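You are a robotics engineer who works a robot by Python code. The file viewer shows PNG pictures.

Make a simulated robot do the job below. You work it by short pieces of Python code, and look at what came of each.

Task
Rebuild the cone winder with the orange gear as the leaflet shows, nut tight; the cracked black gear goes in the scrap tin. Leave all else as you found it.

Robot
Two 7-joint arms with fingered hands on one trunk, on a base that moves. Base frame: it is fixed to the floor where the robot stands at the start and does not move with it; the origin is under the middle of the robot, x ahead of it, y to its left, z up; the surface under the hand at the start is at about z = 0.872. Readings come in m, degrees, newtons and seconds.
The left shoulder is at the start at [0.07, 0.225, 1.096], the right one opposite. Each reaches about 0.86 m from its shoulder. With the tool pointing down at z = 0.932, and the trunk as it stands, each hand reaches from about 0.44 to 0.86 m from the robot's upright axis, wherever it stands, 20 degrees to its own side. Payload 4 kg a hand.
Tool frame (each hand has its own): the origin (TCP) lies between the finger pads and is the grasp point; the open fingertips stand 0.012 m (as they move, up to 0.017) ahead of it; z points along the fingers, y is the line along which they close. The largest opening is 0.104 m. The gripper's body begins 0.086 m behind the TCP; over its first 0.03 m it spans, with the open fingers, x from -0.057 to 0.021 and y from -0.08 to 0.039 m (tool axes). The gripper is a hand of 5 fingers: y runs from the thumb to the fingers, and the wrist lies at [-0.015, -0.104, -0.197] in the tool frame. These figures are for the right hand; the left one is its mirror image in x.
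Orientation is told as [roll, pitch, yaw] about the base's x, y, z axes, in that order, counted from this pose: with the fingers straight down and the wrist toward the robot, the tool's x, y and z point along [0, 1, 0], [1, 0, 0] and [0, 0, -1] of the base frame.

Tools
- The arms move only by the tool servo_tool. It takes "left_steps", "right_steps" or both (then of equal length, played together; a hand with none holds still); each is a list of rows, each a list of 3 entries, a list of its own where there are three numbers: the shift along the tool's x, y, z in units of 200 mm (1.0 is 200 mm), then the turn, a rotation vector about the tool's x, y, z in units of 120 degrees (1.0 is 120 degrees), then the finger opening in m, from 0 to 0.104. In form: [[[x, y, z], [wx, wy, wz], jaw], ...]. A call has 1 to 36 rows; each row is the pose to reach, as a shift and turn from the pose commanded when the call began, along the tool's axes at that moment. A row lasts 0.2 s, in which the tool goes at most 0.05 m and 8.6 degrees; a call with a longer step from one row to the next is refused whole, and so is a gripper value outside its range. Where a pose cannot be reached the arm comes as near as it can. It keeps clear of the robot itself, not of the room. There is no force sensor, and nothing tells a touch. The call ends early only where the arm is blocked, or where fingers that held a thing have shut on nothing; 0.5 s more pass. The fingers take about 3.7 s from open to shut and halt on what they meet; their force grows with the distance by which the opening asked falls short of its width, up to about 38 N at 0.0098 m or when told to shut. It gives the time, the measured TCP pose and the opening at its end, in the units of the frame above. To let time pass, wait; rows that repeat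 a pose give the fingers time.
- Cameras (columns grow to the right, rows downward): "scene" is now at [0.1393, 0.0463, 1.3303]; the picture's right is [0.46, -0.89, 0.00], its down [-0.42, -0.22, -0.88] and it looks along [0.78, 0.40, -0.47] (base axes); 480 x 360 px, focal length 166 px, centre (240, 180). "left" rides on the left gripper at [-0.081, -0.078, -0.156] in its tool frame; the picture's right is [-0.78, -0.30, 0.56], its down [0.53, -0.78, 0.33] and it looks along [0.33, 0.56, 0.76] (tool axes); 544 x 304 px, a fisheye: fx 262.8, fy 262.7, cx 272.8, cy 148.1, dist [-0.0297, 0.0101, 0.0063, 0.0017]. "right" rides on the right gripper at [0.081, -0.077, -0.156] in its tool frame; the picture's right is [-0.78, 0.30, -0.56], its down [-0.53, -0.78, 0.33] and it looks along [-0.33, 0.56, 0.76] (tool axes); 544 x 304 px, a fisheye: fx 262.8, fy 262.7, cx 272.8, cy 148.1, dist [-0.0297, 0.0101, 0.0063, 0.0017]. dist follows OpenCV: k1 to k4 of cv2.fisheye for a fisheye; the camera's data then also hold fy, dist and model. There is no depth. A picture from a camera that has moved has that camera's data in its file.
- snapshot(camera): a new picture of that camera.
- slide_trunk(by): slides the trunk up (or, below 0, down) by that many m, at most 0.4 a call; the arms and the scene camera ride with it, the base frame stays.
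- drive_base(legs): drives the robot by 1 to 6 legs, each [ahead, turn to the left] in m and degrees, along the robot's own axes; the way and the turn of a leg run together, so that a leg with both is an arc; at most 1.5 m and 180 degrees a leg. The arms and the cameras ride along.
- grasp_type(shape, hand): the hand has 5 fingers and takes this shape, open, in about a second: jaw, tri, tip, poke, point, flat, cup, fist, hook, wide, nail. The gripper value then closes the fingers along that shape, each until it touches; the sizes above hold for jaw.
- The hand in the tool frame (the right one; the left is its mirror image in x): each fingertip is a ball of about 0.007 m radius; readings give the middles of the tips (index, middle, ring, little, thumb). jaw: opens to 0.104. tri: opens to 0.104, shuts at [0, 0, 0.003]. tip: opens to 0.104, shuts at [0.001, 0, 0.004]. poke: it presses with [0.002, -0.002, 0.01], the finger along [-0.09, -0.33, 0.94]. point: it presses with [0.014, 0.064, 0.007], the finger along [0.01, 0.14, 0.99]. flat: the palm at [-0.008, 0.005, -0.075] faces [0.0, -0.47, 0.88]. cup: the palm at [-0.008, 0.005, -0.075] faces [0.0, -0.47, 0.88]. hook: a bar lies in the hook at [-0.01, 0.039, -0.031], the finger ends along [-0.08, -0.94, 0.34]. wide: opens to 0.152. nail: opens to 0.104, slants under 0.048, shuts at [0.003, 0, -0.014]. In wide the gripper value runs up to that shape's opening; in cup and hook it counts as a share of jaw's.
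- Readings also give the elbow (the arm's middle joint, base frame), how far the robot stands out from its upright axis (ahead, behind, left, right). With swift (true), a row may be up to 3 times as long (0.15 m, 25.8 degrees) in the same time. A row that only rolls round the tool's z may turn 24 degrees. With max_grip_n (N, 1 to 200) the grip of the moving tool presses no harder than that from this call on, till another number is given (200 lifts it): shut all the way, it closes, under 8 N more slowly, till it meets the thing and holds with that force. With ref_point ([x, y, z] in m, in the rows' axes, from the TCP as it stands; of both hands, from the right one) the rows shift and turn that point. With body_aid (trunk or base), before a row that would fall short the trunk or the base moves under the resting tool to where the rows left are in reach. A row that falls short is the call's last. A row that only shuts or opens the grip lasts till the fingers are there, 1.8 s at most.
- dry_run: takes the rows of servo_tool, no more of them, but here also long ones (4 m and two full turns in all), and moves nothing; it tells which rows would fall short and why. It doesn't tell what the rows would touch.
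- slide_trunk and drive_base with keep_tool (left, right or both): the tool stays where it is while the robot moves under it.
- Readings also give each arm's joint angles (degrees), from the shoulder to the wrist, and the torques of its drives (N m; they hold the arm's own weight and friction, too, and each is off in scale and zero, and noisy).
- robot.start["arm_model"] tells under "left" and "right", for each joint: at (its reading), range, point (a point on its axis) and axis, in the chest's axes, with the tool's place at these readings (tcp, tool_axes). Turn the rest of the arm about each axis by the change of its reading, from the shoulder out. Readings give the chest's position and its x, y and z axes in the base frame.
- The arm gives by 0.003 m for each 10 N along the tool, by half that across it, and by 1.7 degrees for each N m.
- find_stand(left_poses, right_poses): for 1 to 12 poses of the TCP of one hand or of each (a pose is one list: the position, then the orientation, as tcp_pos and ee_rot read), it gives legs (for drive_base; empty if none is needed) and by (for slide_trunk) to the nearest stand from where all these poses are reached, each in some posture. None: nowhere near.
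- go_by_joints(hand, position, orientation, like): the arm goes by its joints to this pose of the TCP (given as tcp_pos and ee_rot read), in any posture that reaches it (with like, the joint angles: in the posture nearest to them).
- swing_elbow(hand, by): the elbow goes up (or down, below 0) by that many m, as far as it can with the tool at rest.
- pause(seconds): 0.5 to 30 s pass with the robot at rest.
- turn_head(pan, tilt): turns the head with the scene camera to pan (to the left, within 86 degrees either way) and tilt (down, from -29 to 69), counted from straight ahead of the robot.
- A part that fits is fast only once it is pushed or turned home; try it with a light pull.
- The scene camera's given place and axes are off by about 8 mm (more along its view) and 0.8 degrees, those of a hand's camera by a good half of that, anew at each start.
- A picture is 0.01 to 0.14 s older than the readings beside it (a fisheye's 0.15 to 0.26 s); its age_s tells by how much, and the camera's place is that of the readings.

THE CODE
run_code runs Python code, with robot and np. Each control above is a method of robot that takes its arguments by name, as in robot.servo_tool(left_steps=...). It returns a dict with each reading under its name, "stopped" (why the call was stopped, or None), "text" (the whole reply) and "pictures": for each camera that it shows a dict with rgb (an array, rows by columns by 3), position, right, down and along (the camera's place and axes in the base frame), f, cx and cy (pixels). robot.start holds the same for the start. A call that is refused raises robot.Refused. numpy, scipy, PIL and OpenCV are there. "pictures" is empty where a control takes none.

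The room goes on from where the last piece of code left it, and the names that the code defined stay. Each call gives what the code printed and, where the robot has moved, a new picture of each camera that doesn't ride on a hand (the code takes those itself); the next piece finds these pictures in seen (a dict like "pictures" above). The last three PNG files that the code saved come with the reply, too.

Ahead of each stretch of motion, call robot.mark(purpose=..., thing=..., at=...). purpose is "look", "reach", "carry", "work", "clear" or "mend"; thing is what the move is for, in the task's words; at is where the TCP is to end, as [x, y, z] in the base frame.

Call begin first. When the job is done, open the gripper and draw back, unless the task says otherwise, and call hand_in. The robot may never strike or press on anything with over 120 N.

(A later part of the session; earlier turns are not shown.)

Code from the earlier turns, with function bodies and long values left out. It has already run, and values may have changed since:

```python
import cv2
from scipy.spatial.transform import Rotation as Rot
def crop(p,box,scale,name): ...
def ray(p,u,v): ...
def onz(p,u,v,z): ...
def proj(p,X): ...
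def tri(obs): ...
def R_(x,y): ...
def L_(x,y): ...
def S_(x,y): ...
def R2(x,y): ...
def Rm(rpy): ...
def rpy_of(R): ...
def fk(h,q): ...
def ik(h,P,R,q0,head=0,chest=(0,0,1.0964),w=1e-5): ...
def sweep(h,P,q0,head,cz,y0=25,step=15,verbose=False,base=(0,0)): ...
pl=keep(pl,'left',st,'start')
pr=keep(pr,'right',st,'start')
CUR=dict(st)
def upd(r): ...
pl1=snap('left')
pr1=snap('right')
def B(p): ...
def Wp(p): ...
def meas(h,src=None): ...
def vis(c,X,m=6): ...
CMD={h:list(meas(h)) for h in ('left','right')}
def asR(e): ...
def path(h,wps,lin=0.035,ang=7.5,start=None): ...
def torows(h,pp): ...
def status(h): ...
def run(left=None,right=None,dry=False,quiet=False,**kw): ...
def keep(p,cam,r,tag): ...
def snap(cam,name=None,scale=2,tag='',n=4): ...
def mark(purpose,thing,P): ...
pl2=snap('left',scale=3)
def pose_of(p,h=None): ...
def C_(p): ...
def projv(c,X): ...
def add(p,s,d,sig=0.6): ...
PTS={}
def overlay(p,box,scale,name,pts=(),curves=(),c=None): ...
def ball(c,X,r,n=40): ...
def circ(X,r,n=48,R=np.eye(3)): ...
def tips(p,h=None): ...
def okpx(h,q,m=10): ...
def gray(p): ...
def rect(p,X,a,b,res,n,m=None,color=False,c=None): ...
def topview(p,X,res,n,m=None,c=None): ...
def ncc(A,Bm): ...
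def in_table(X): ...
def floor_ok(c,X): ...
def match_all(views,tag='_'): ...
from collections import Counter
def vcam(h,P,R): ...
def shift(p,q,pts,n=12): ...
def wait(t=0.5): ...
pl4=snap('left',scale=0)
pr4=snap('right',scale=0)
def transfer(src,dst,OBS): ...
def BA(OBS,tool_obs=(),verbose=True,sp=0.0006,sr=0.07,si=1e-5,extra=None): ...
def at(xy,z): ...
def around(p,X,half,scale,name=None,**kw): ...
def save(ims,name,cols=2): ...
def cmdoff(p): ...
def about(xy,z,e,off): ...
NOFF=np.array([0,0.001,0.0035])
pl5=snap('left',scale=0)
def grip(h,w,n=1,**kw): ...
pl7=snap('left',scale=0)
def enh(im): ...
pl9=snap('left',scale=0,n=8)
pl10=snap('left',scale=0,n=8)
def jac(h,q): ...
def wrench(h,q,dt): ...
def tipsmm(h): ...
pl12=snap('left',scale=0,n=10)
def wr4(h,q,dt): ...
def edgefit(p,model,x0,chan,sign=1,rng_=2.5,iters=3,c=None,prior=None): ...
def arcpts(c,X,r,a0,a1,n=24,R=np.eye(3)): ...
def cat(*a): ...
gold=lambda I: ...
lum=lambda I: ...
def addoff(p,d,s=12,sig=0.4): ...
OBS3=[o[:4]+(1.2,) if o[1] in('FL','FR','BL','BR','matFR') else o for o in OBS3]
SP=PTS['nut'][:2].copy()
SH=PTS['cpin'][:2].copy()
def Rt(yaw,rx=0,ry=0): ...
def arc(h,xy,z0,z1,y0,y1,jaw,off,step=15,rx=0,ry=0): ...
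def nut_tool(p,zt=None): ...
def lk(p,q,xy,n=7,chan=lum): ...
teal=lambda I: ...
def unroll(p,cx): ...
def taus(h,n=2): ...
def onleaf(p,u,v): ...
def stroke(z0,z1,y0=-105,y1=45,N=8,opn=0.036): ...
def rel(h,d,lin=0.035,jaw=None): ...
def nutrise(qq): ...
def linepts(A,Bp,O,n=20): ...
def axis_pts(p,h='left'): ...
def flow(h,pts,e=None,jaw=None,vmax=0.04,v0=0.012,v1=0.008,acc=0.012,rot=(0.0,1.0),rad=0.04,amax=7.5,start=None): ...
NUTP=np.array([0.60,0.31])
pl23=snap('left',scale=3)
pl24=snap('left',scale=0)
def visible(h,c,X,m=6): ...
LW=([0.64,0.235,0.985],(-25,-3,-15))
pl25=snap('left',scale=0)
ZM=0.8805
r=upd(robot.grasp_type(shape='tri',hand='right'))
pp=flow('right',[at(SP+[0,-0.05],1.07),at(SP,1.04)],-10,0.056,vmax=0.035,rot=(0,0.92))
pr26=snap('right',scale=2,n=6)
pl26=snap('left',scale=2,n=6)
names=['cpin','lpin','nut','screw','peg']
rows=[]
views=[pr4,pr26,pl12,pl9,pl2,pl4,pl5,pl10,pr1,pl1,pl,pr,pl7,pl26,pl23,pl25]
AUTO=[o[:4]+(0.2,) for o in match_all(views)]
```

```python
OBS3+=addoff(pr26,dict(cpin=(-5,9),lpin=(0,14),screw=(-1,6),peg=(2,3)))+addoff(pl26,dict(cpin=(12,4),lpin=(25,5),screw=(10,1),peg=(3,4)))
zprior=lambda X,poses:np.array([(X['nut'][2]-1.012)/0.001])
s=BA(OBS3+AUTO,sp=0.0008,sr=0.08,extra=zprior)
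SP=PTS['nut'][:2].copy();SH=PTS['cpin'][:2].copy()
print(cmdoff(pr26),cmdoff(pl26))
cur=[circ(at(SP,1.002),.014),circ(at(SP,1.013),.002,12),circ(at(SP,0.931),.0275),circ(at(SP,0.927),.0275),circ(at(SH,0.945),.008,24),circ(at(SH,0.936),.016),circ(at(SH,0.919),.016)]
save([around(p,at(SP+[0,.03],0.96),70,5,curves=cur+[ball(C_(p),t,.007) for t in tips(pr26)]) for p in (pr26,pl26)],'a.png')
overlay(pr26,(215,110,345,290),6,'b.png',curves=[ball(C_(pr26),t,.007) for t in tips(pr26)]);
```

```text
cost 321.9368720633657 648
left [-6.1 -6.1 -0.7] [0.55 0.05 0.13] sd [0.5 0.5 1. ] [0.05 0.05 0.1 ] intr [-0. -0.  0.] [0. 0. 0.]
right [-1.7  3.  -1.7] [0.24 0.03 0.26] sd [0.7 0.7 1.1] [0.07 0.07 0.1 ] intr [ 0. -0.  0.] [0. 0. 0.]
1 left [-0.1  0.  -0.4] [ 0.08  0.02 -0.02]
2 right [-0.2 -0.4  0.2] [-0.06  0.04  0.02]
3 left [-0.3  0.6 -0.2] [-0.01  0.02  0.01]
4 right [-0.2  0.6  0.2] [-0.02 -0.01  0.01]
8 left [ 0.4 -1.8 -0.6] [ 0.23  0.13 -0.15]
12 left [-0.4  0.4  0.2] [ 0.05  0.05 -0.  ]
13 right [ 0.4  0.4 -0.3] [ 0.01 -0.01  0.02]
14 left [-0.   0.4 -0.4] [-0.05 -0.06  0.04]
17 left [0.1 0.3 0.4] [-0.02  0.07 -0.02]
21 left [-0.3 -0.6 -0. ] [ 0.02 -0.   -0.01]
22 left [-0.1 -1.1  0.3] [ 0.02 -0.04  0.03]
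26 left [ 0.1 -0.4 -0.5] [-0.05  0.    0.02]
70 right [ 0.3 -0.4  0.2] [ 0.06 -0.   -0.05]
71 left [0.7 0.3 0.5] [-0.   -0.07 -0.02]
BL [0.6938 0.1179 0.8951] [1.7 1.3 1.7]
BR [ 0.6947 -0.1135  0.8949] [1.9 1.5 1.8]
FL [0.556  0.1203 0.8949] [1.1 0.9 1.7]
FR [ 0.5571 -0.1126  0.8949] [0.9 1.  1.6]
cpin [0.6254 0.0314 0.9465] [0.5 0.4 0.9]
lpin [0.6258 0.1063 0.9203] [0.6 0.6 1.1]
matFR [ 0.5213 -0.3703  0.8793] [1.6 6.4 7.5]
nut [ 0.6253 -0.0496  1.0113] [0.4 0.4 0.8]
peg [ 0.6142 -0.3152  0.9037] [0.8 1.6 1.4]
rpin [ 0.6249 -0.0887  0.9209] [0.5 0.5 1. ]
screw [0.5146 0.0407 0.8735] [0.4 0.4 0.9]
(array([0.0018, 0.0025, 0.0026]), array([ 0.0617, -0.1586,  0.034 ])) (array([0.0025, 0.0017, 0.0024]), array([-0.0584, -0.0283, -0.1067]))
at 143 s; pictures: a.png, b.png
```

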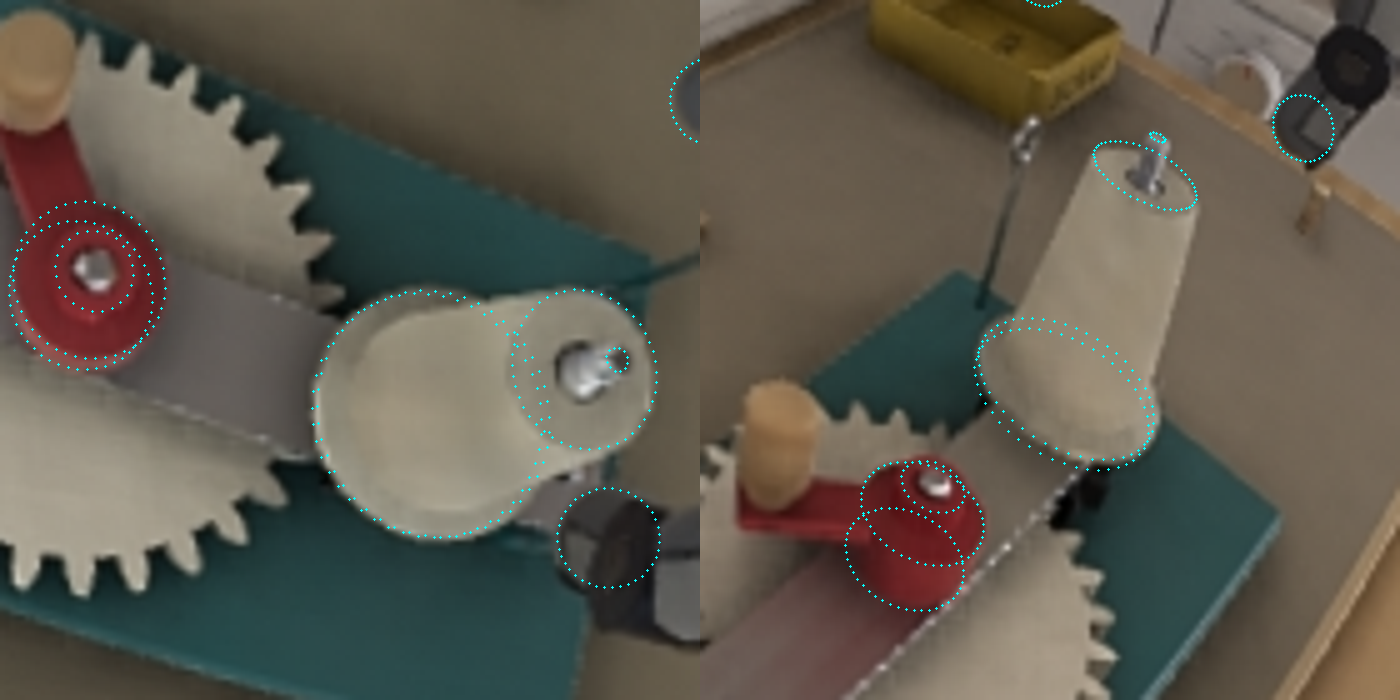

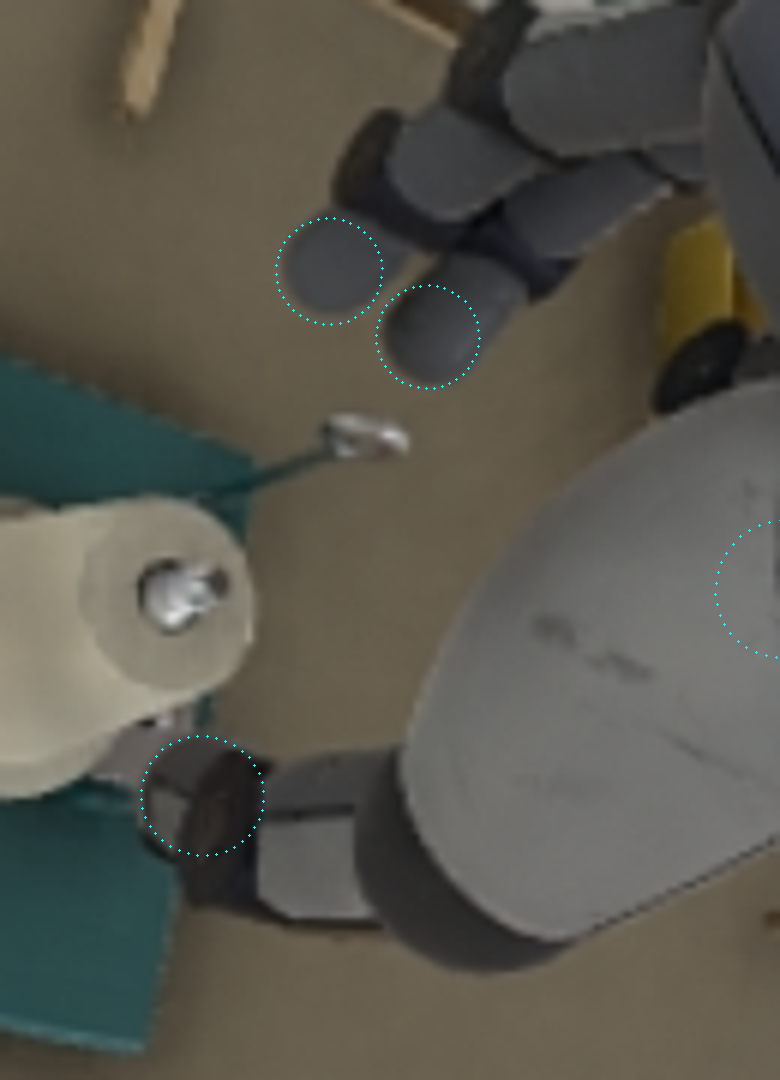

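```python
def anchor(h,p,k=1.0): CMD[h][0]=CMD[h][0]+k*cmdoff(p)[0]
anchor('right',pr26,0.8)
run(right=flow('right',[about(SP,1.01,-10,NOFF),about(SP,0.975,-10,NOFF)],None,0.052,vmax=0.02,v1=0.005))
pr27=snap('right',scale=0);print(cmdoff(pr27))
r=grip('right',0.0,max_grip_n=9);wait();status('right');print(tipsmm('right'))
pr28=snap('right',scale=0,n=6);pl28=snap('left',scale=0,n=6);print(cmdoff(pr28))
save([around(p,at(SP,0.97),60,6,curves=cur[:4]) for p in (pr28,pl28)],'a.png')
```

```text
right pos [ 0.6239 -0.0497  0.978 ] rpy [  0.   -0.2 -10. ] meas-cmd mm [-0.4 -0.3 -0.5] deg [-0.03 -0.2  -0.  ] w 0.0506 q [82.9, 20.7, -85.6, 89.0, -133.0, 83.7, -101.1] tau [18.98, -1.23, 7.97, 1.31, -0.72, -0.14, -0.04]
(array([-0.0001, -0.0013, -0.0007]), array([-0.0013, -0.2114,  0.0276]))
right pos [ 0.6241 -0.0501  0.9781] rpy [  0.   -0.2 -10. ] meas-cmd mm [-0.2 -0.6 -0.4] deg [-0.03 -0.2  -0.  ] w 0.0259 q [82.9, 20.8, -85.6, 89.1, -133.1, 83.7, -101.1] tau [18.12, -1.11, 7.62, 1.55, -0.46, -0.16, -0.05]
right pos [ 0.6239 -0.05    0.9779] rpy [  0.   -0.2 -10. ] meas-cmd mm [-0.4 -0.6 -0.6] deg [-0.03 -0.2  -0.  ] w 0.0258 q [82.9, 20.8, -85.6, 89.1, -133.1, 83.7, -101.0] tau [18.21, -0.61, 8.09, 1.58, -0.36, -0.02, -0.05]
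[[7.8, 20.4, 3.3], [-8.3, 20.1, 4.1], [-0.3, -21.1, 3.4]]
(array([-0.0001, -0.0015, -0.0008]), array([ 0.0055, -0.2244,  0.0307]))
at 146 s; pictures: scene, a.png
```

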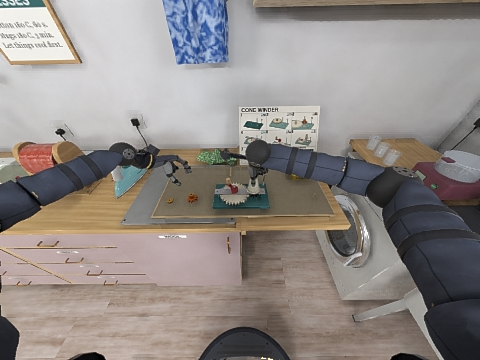

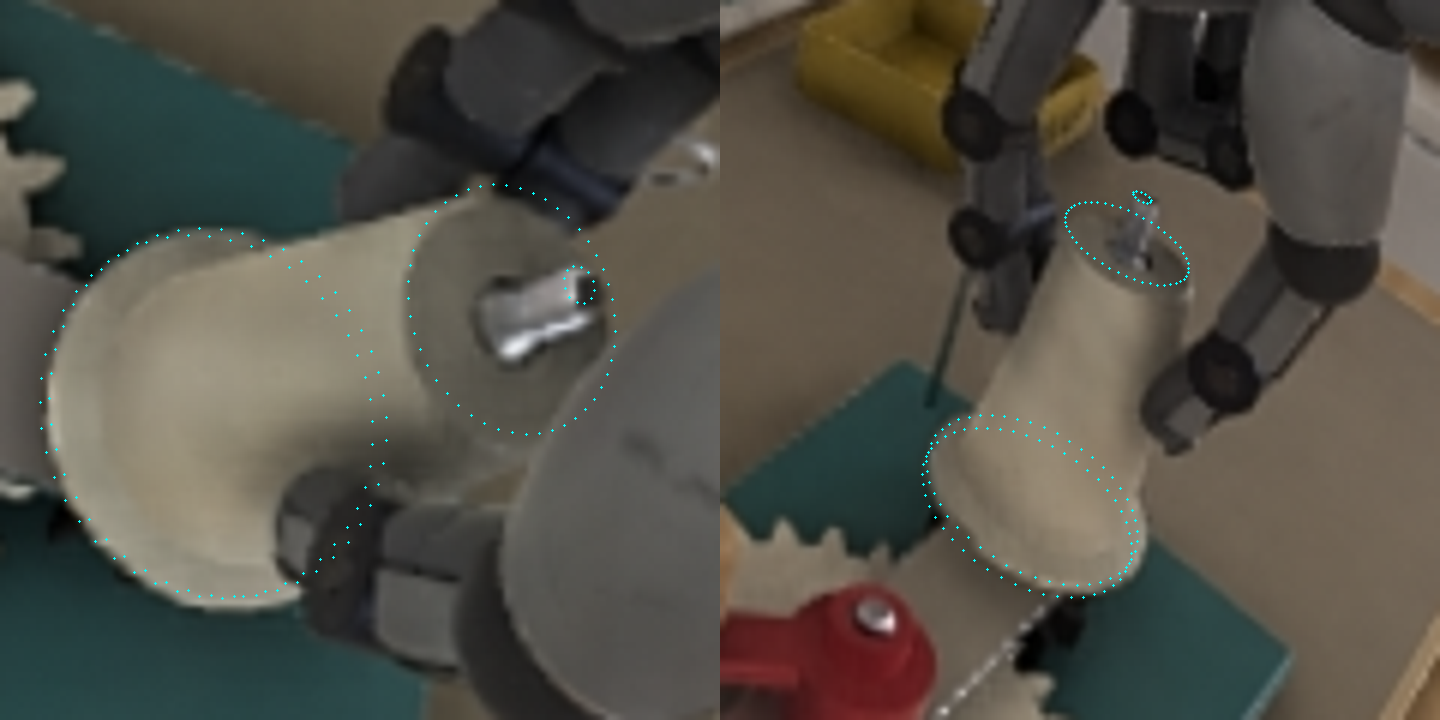

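```python
CONEP=np.array([0.67,-0.205]);CONE_GRASP=(CMD['right'][0].copy(),CMD['right'][1].copy())
mark('carry','cone',at(CONEP,0.935))
run(right=flow('right',[CMD['right'][0]+[0,0.0005,0.03]],v0=0.002,acc=0.002,vmax=0.008,v1=0.008));print(tipsmm('right'))
pr29=snap('right',scale=0);pl29=snap('left',scale=0,n=6)
save([around(p,at(SP,0.97),70,5) for p in (pr29,pl29)],'a.png')
```

```text
right pos [ 0.6245 -0.0496  1.0078] rpy [  0.   -0.2 -10. ] meas-cmd mm [ 0.2 -0.6 -0.7] deg [-0.03 -0.2  -0.  ] w 0.0259 q [85.5, 20.8, -84.2, 89.5, -130.6, 85.9, -102.1] tau [20.06, -2.5, 9.19, 1.5, -0.25, -0.2, -0.04]
[[9.3, 20.5, 3.5], [-8.1, 19.9, 4.5], [-0.1, -20.8, 1.8]]
at 148 s; pictures: scene, a.png
```

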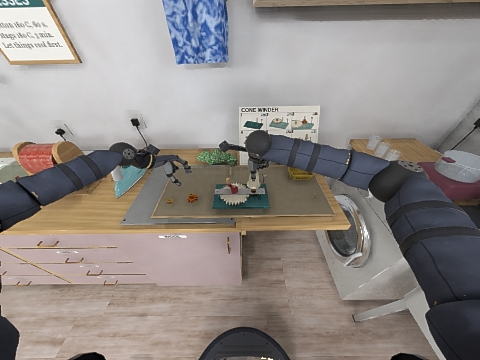

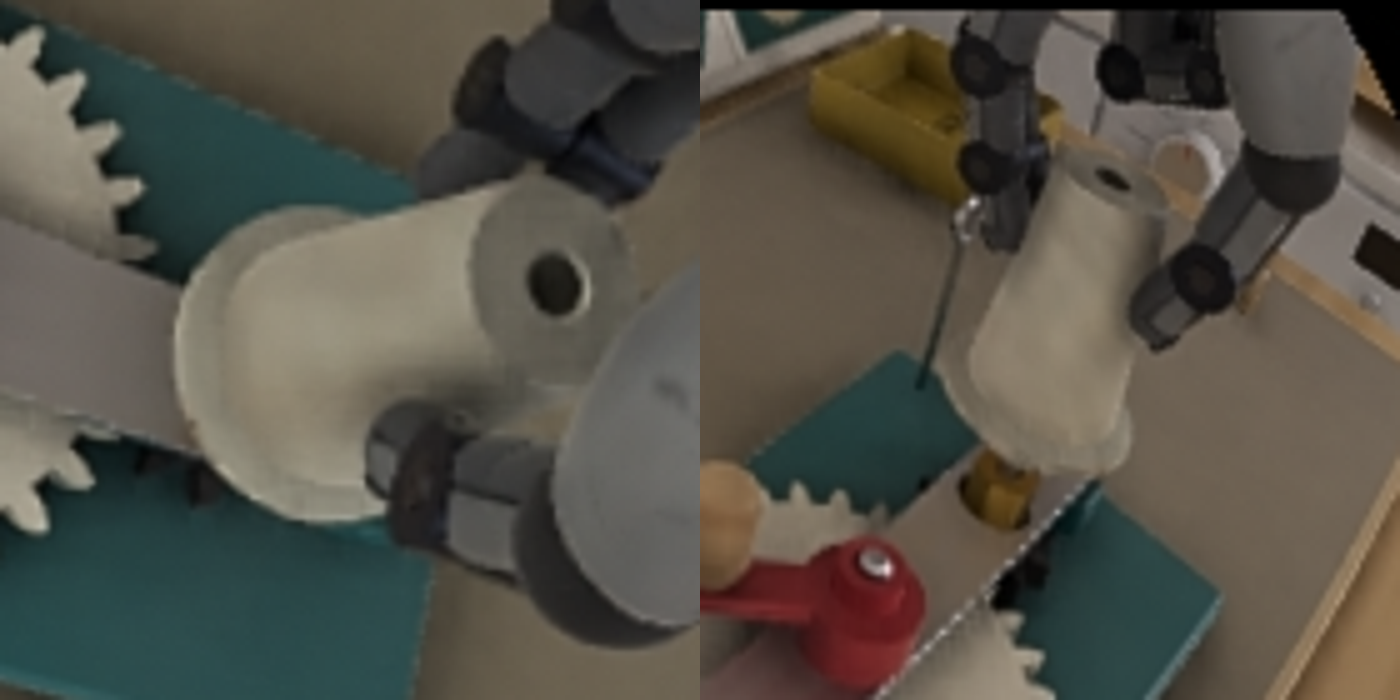

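```python
P=CMD['right'][0]
pp=flow('right',[P+[0,0,0.075]],v0=0.008,acc=0.004,vmax=0.015,v1=0.012)
pp+=flow('right',[P+[0,0,0.095],at(CONEP,1.10),at(CONEP,0.947)],start=pp[-1],vmax=0.035,v1=0.006,acc=0.008)
run(right=pp,dry=True);run(right=pp);wait();status('right');print(tipsmm('right'))
pr30=snap('right',scale=2,n=6);pl30=snap('left',scale=0,n=6)
around(pl30,at(SP+[0,-.04],0.95),80,7,'a.png');
```

```text
18 rows every row is in reach
right fingertips at the last pose, as now bent (base frame): [[0.71, 0.109, 0.942], [0.714, 0.093, 0.942], [0.694, 0.07, 1.012], [0.697, 0.058, 1.016], [0.673, 0.09, 0.944]]
right pos [ 0.6683 -0.2054  0.9457] rpy [  0.   -0.1 -10. ] meas-cmd mm [-1.7 -0.4 -1.3] deg [-0.02 -0.1  -0.  ] w 0.0253 q [78.3, 37.7, -83.2, 85.2, -131.6, 69.4, -117.1] tau [18.81, 0.51, 8.86, 1.73, -0.71, -0.35, -0.07]
right pos [ 0.6682 -0.2052  0.9459] rpy [  0.   -0.1 -10. ] meas-cmd mm [-1.8 -0.2 -1.1] deg [-0.02 -0.1  -0.  ] w 0.0253 q [78.4, 37.7, -83.2, 85.2, -131.6, 69.4, -117.1] tau [19.69, 0.69, 9.13, 1.41, -0.63, -0.29, -0.1]
[[9.3, 20.5, 3.5], [-10.3, 18.9, 4.2], [0.3, -22.6, 3.0]]
at 152 s; pictures: scene, right.png, a.png
```

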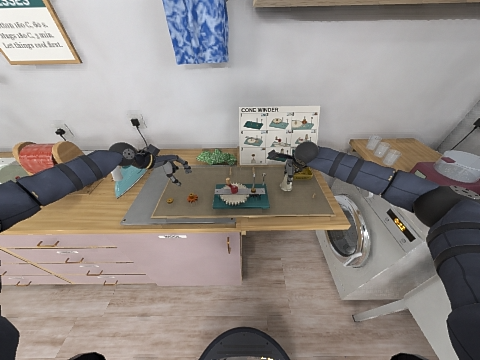

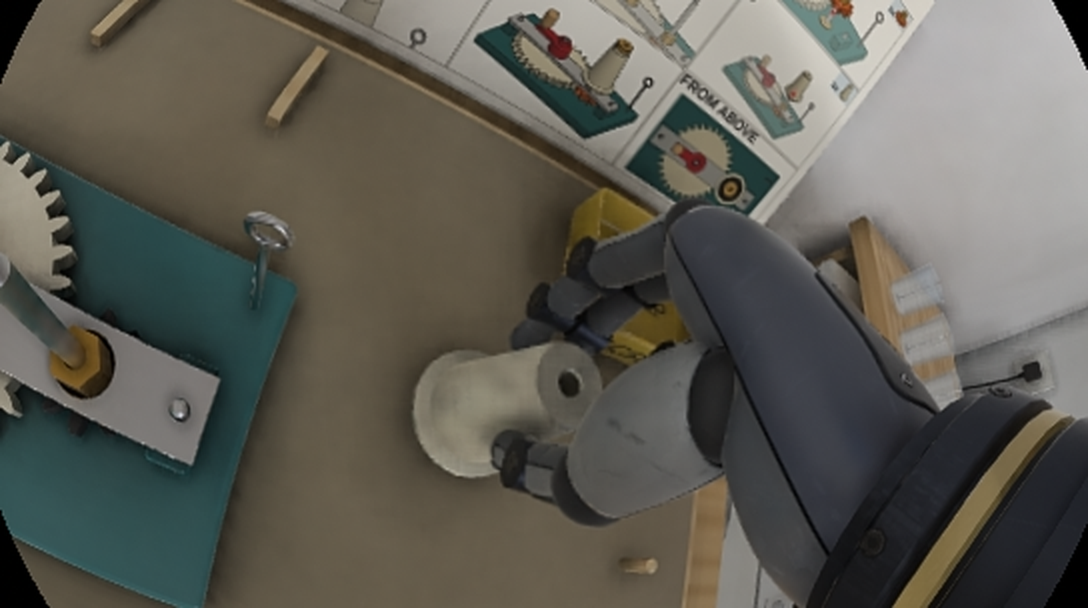

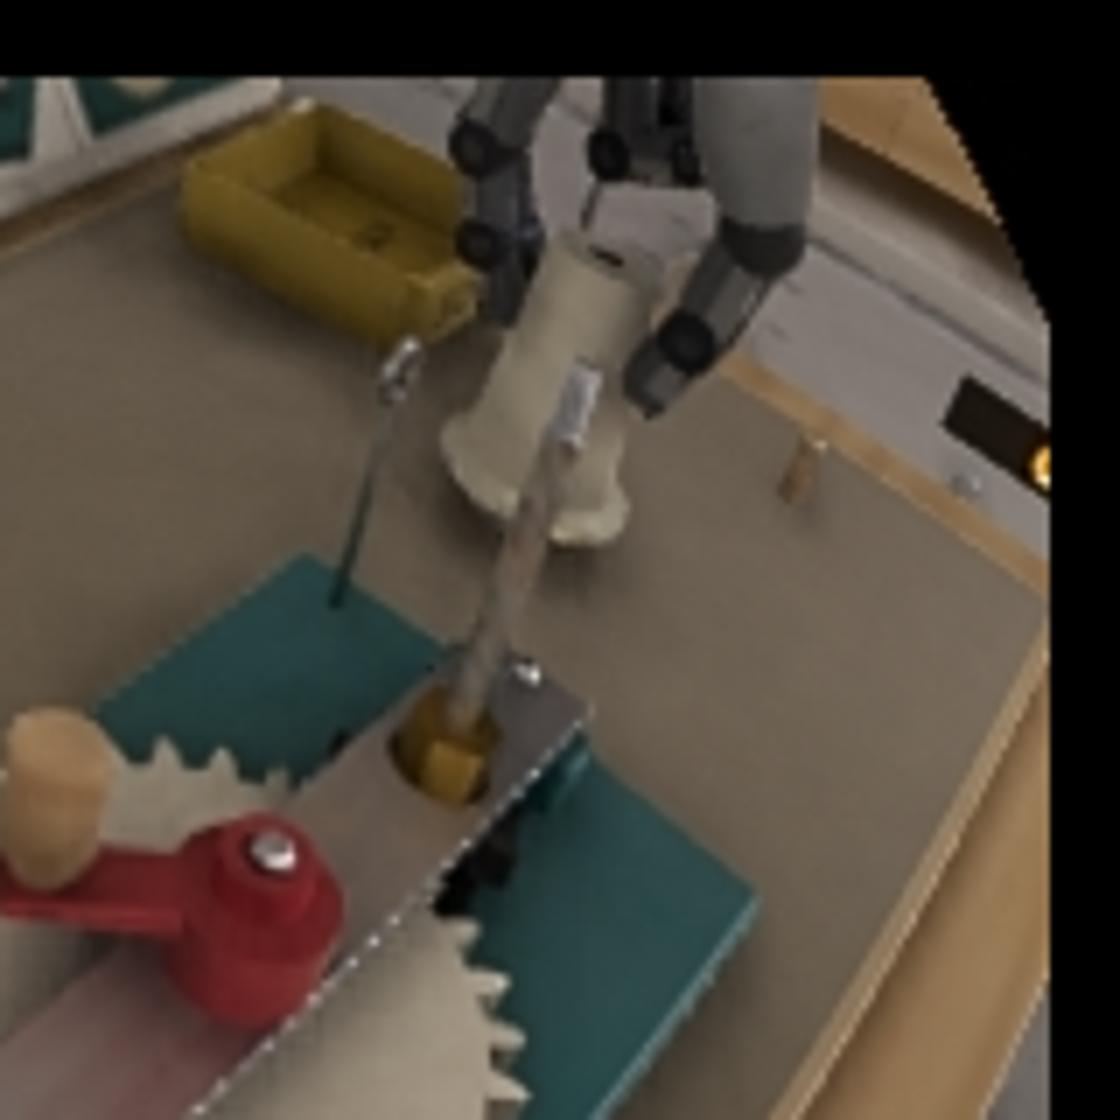

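```python
def cone_model(x,c,zb=0.927):
    # x: bottom centre (3), tilt (2)
    R=Rot.from_rotvec([x[3],x[4],0]).as_matrix();Bc=np.array(x[:3]);up=R[:,2]
    return cat(arcpts(c,Bc,.0275,-75,75,R=R),arcpts(c,Bc+up*0.075,.014,-70,70,12,R=R))
run(right=path('right',[(at(CONEP,0.938),None,None)],lin=0.003))
if meas('right')[0][2]-CMD['right'][0][2]<0.001 and CUR['right_joint torques'][0]>18:
    run(right=path('right',[(at(CONEP,0.932),None,None)],lin=0.002))
wait();status('right')
pr31=snap('right',scale=0,n=6);pl31=snap('left',scale=0,n=6)
save([overlay(p,(195,150,315,250),6,None) for p in (pr30,pr31)]+[overlay(p,(450,15,510,65),12,None) for p in (pl30,pl31)],'a.png')
```

```text
right pos [ 0.6675 -0.2055  0.94  ] rpy [  0.2  -0.3 -10. ] meas-cmd mm [-2.5 -0.5  2. ] deg [ 0.14 -0.33  0.  ] w 0.0254 q [77.7, 37.8, -83.5, 85.0, -132.2, 68.5, -116.8] tau [16.8, 0.91, 7.11, 1.25, -0.43, 0.02, -0.04]
right pos [ 0.6674 -0.2056  0.9397] rpy [  0.2  -0.3 -10. ] meas-cmd mm [-2.6 -0.6  1.7] deg [ 0.14 -0.33  0.  ] w 0.0267 q [77.7, 37.8, -83.5, 85.0, -132.2, 68.5, -116.8] tau [16.96, 0.41, 7.54, 0.53, -0.47, 0.05, -0.09]
at 154 s; pictures: scene, a.png
```

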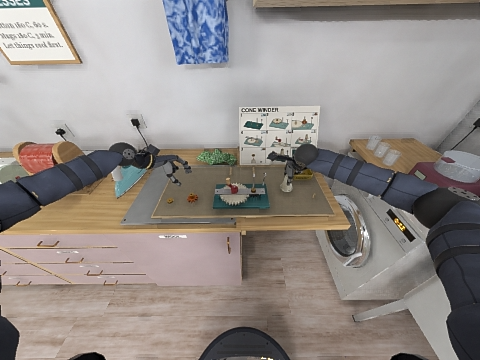

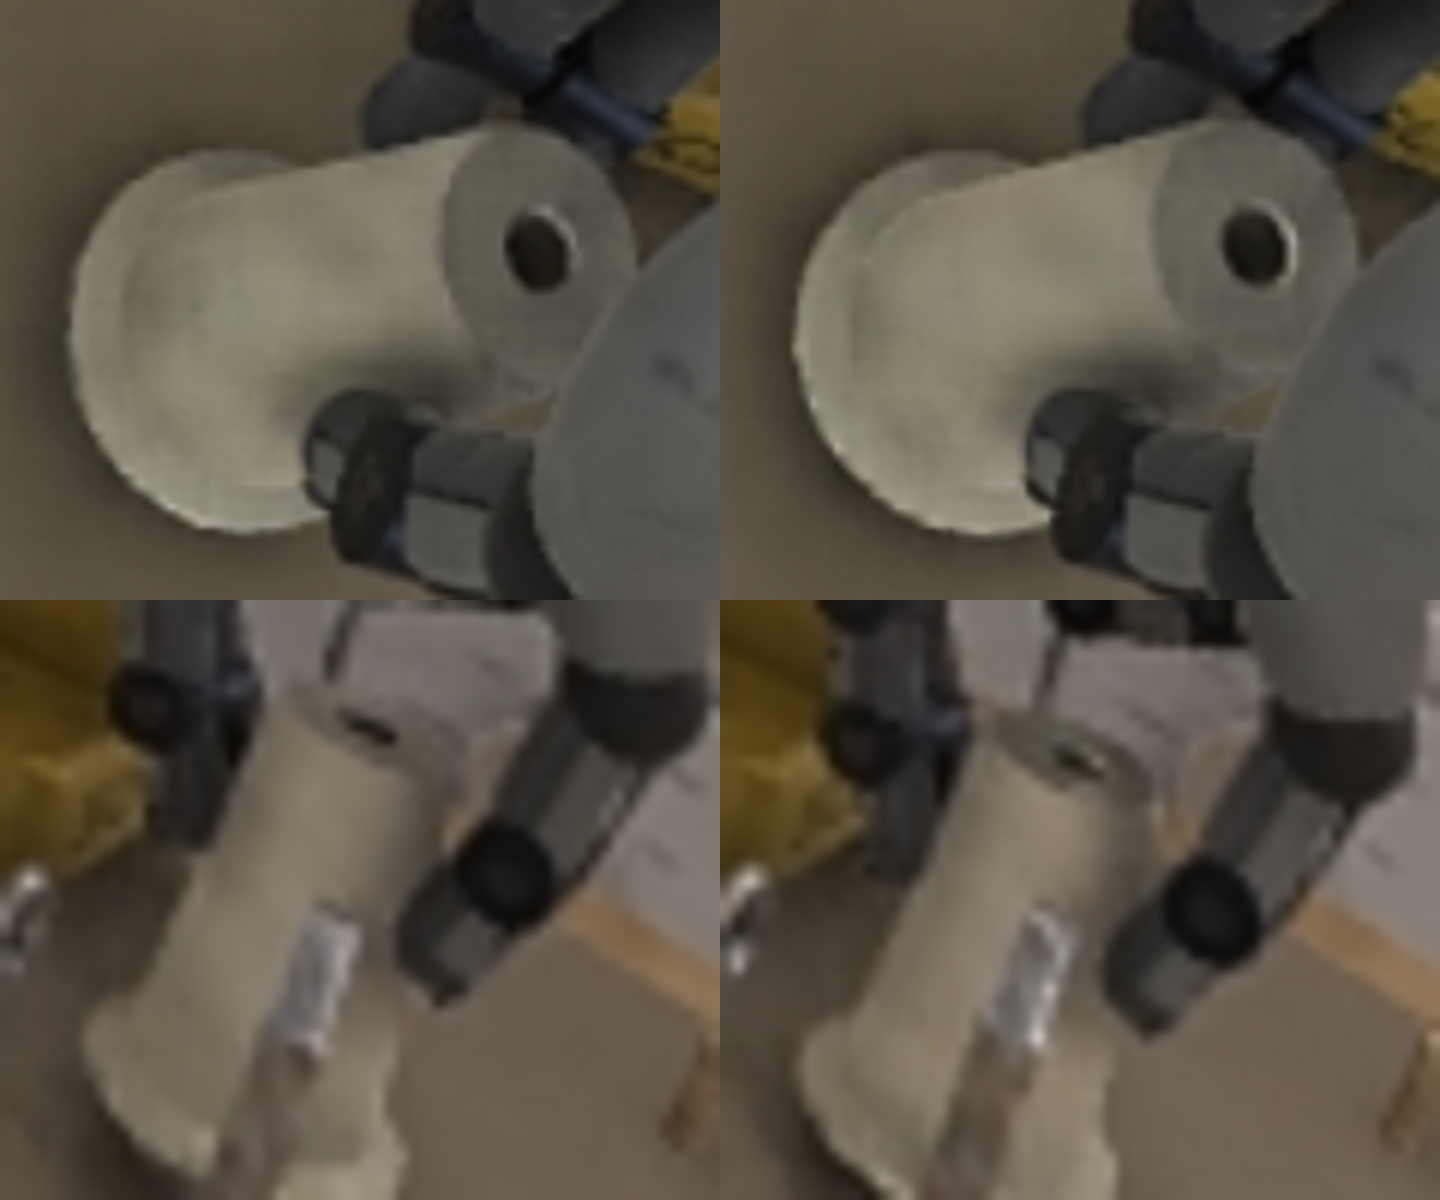

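```python
mark('clear','cone',at(CONEP,1.0))
run(right=[(at(CONEP,0.9395),CMD['right'][1],0.0),(at(CONEP,0.9395),CMD['right'][1],0.05)]);wait()
CONE_SET=(CMD['right'][0].copy(),CMD['right'][1].copy())
pr32=snap('right',scale=0,n=8);pl32=snap('left',scale=0,n=6)
def tv(p,X,half,res,polys=(),c=None,e=True):
    n=int(half/res);im=topview(p,X,res,n,c=c);im=enh(im) if e else im.copy()
    for Q in polys:
        for q in np.atleast_2d(Q): cv2.circle(im,(int(round(n-(q[1]-X[1])/res)),int(round(n-(q[0]-X[0])/res))),1,(0,255,255),-1)
    cv2.drawMarker(im,(n,n),(0,255,0),cv2.MARKER_CROSS,12,1);return im
def hexp(X,af,ang,R=np.eye(3),n=6):
    t=np.radians(ang+60*np.arange(7));V=af/np.sqrt(3)*np.c_[np.cos(t),np.sin(t),0*t]
    return np.array(X)+np.vstack([V[i]+(V[i+1]-V[i])*s for i in range(6) for s in np.arange(n)/n])@R.T
def spoke(X,ang,r0,r1,n=15): return np.array(X)+np.outer(np.linspace(r0,r1,n),[np.cos(np.radians(ang)),np.sin(np.radians(ang)),0])
save([tv(pr26,at(SH,0.938),0.06,0.0002,[spoke(at(SH,0),22,0,.05)]),tv(pr32,at(SP,0.930),0.03,0.0001,[circ(at(SP,0),.004)]),tv(pr32,at(SP,0.918),0.06,0.0002,[circ(at(SP,0),.012),PTS['rpin']]),cv2.resize(overlay(pr32,(195,135,315,255),5,None),(601,601))],'a.png')
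```

```text
right pos [ 0.6687 -0.2062  0.9404] rpy [  0.   -0.1 -10. ] meas-cmd mm [-1.3 -1.2  0.9] deg [-0.02 -0.1  -0.  ] w 0.0499 q [77.6, 37.8, -83.5, 85.0, -132.2, 68.6, -116.8] tau [18.41, -0.48, 7.94, 1.2, -0.6, -0.31, -0.05]
at 156 s; pictures: scene, a.png
```

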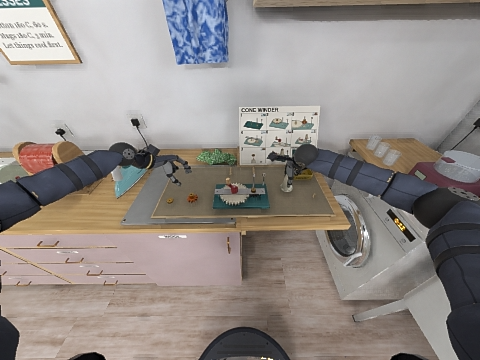

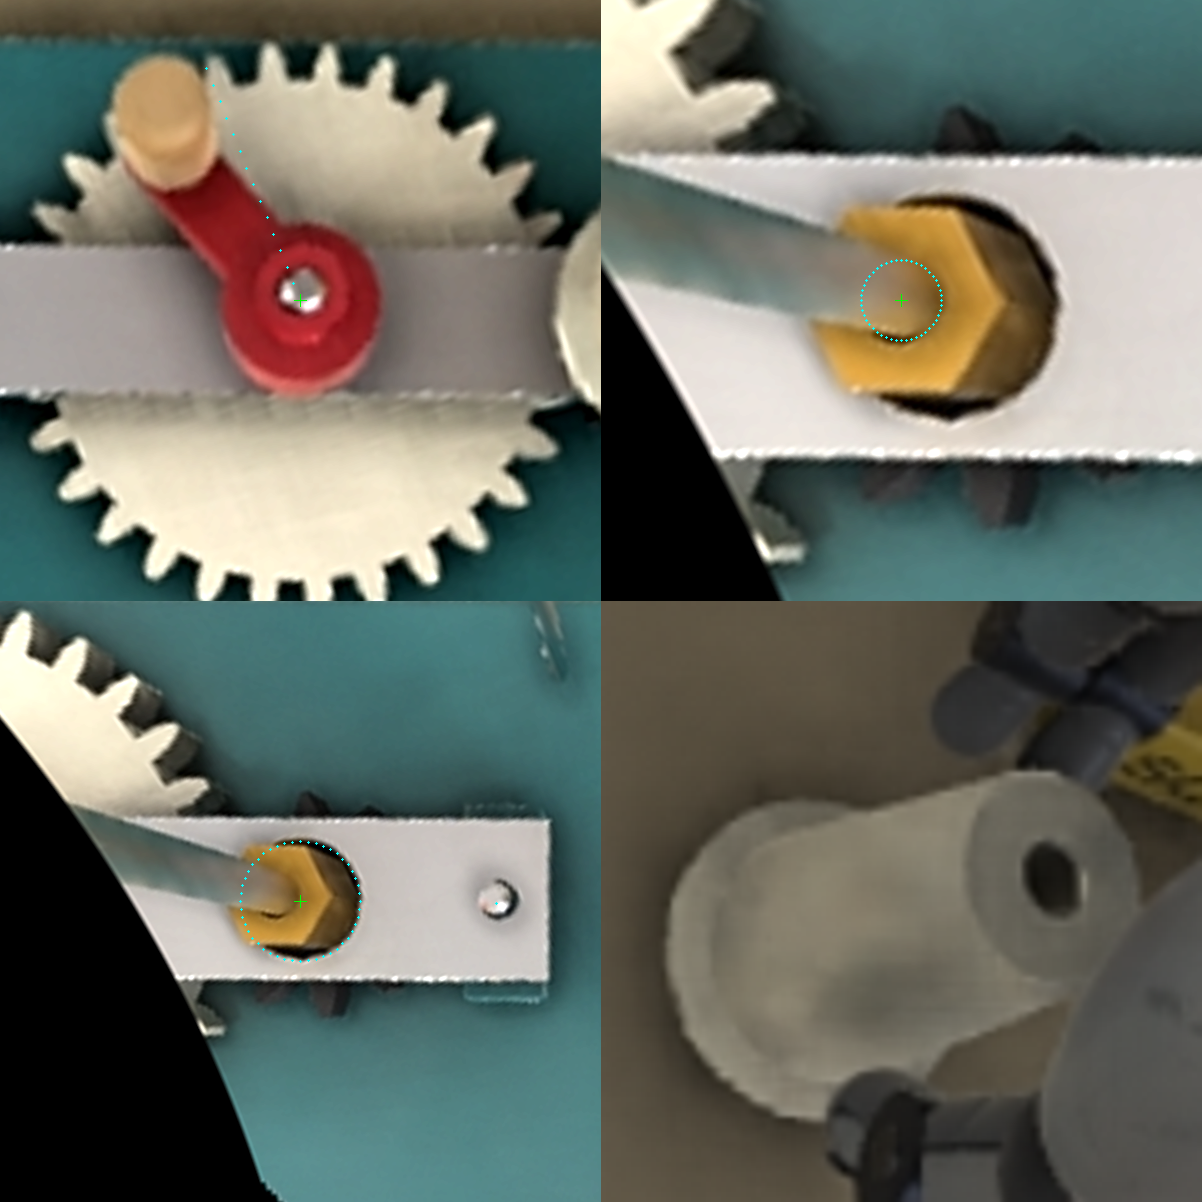

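```python
mark('reach','crank',about(SH,0.930,-47,NOFF))
pp=flow('right',[at(CONEP,1.03),at(SP+[0,-0.01],1.065),at(SH+[0,.004],1.05),at(SH,1.0),about(SH,0.962,-47,NOFF)],-47,0.048,vmax=0.035,v0=0.008,rot=(0.15,0.75))
run(right=pp,dry=True)
print(np.round([np.r_[p[0],(p[1].T@(at(SP,1.013)-p[0]))] for p in pp],3))
```

```text
14 rows every row is in reach
right fingertips at the last pose, as now bent (base frame): [[0.584, 0.287, 0.961], [0.578, 0.271, 0.961], [0.536, 0.271, 1.02], [0.531, 0.261, 1.026], [0.521, 0.304, 0.962]]
[[ 0.67  -0.205  0.952  0.145 -0.071 -0.061]
 [ 0.67  -0.205  0.976  0.145 -0.071 -0.037]
 [ 0.669 -0.203  1.008  0.141 -0.073 -0.005]
 [ 0.663 -0.183  1.033  0.117 -0.074  0.02 ]
 [ 0.654 -0.152  1.043  0.085 -0.064  0.03 ]
 [ 0.644 -0.122  1.05   0.056 -0.049  0.037]
 [ 0.635 -0.091  1.057  0.03  -0.03   0.044]
 [ 0.628 -0.058  1.061  0.005 -0.008  0.048]
 [ 0.625 -0.025  1.06  -0.018  0.016  0.047]
 [ 0.625  0.007  1.054 -0.039  0.041  0.041]
 [ 0.625  0.032  1.034 -0.056  0.06   0.021]
 [ 0.625  0.032  1.002 -0.056  0.06  -0.011]
 [ 0.625  0.032  0.978 -0.055  0.06  -0.035]
 [ 0.625  0.032  0.965 -0.055  0.06  -0.048]]
at 156 s; pictures: scene
```

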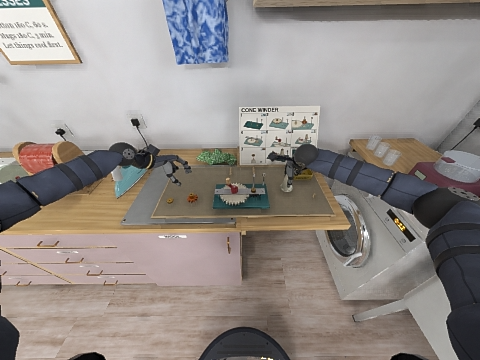

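```python
run(right=pp);wait();status('right')
pr33=snap('right',scale=2,n=6);pl33=snap('left',scale=0,n=6);print(cmdoff(pr33))
crk=[circ(at(SH,0.945),.008,24),circ(at(SH,0.936),.016),circ(at(SH,0.919),.016)]
save([around(p,at(SH,0.96),60,6,curves=crk) for p in (pr33,pl33)],'a.png')
```

```text
right pos [0.6238 0.0328 0.9626] rpy [  0.    0.  -47.1] meas-cmd mm [-0.9  0.7 -2.9] deg [ 0.   0.  -0.1] w 0.0481 q [86.4, -5.7, -93.5, 60.1, -125.8, 99.6, -69.1] tau [19.52, -0.29, 6.63, 0.64, -0.66, 0.23, 0.01]
right pos [0.624  0.0331 0.9624] rpy [  0.    0.  -47.1] meas-cmd mm [-0.7  0.9 -3.1] deg [ 0.   0.  -0.1] w 0.0481 q [86.4, -5.8, -93.6, 59.9, -125.8, 99.5, -69.1] tau [19.78, -1.7, 6.35, 0.0, -0.69, 0.32, -0.08]
(array([-0.0006, -0.0002, -0.0037]), array([-0.0155,  0.0377, -0.0505]))
at 160 s; pictures: scene, right.png, a.png
```

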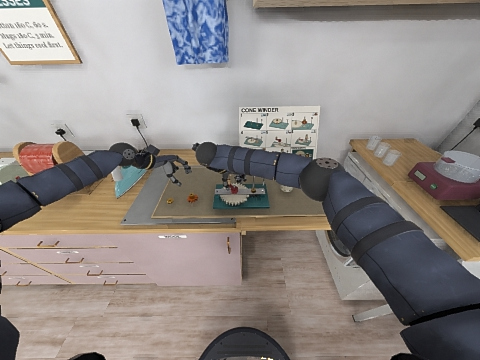

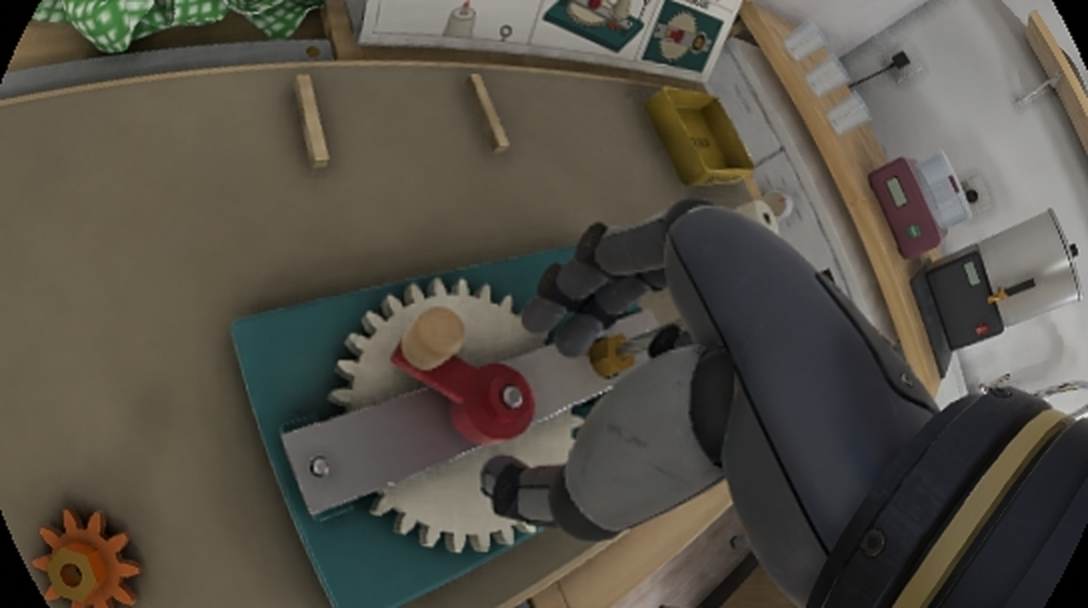

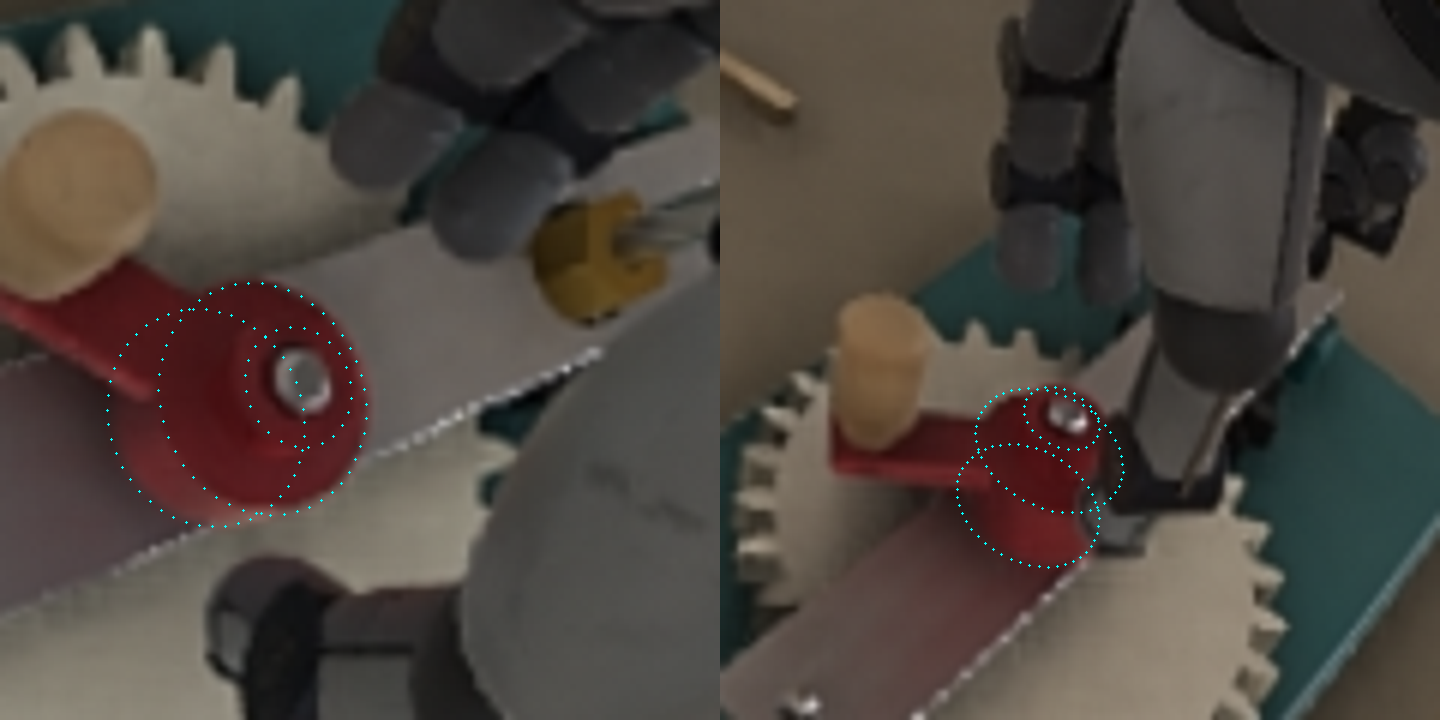

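```python
anchor('right',pr33,0.9)
run(right=flow('right',[about(SH,0.930,-47,NOFF)],vmax=0.012,v0=0.008,v1=0.004,acc=0.004))
r=grip('right',0.0,max_grip_n=10);wait();status('right');print(tipsmm('right'))
pr34=snap('right',scale=0,n=6);pl34=snap('left',scale=0,n=6);print(cmdoff(pr34))
CRANK_GRASP=(CMD['right'][0].copy(),CMD['right'][1].copy())
save([around(p,at(SH,0.94),60,6,curves=crk) for p in (pr34,pl34)],'a.png')
pg=[circ(at(PTS['peg'],0.9037),.003,12),circ(at(PTS['peg'],ZM),.0035,12)]
save([around(p,at(PTS['peg'],0.893),14,14,curves=pg) for p in (pr32,pr26,pl12,pr1,pl7,pl26)],'b.png',3)
```

```text
right pos [0.6218 0.0313 0.9357] rpy [  0.    0.  -47.1] meas-cmd mm [-2.9 -0.8  2.2] deg [ 0.   0.  -0.1] w 0.048 q [84.1, -5.9, -95.2, 59.2, -126.9, 97.4, -68.0] tau [19.78, -1.71, 6.64, 0.13, -0.71, 0.23, -0.08]
right pos [0.623  0.0291 0.935 ] rpy [  0.   -0.1 -47.1] meas-cmd mm [-1.8 -3.   1.5] deg [-0.07 -0.07 -0.1 ] w 0.0242 q [84.1, -5.9, -95.2, 59.2, -126.9, 97.4, -68.0] tau [19.13, -2.8, 6.68, 1.01, -0.46, -0.06, -0.01]
right pos [0.6228 0.0292 0.9347] rpy [  0.   -0.1 -47.1] meas-cmd mm [-1.9 -2.9  1.2] deg [-0.07 -0.07 -0.1 ] w 0.0242 q [84.1, -5.9, -95.2, 59.2, -126.9, 97.5, -67.9] tau [19.47, -3.88, 7.13, 1.31, -0.24, -0.02, -0.15]
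[[9.8, 19.6, 3.8], [-8.7, 18.1, 3.9], [-0.2, -20.1, 3.8]]
(array([-0.0008, -0.0023,  0.0016]), array([-0.0462, -0.0357, -0.0635]))
at 163 s; pictures: scene, a.png, b.png
```

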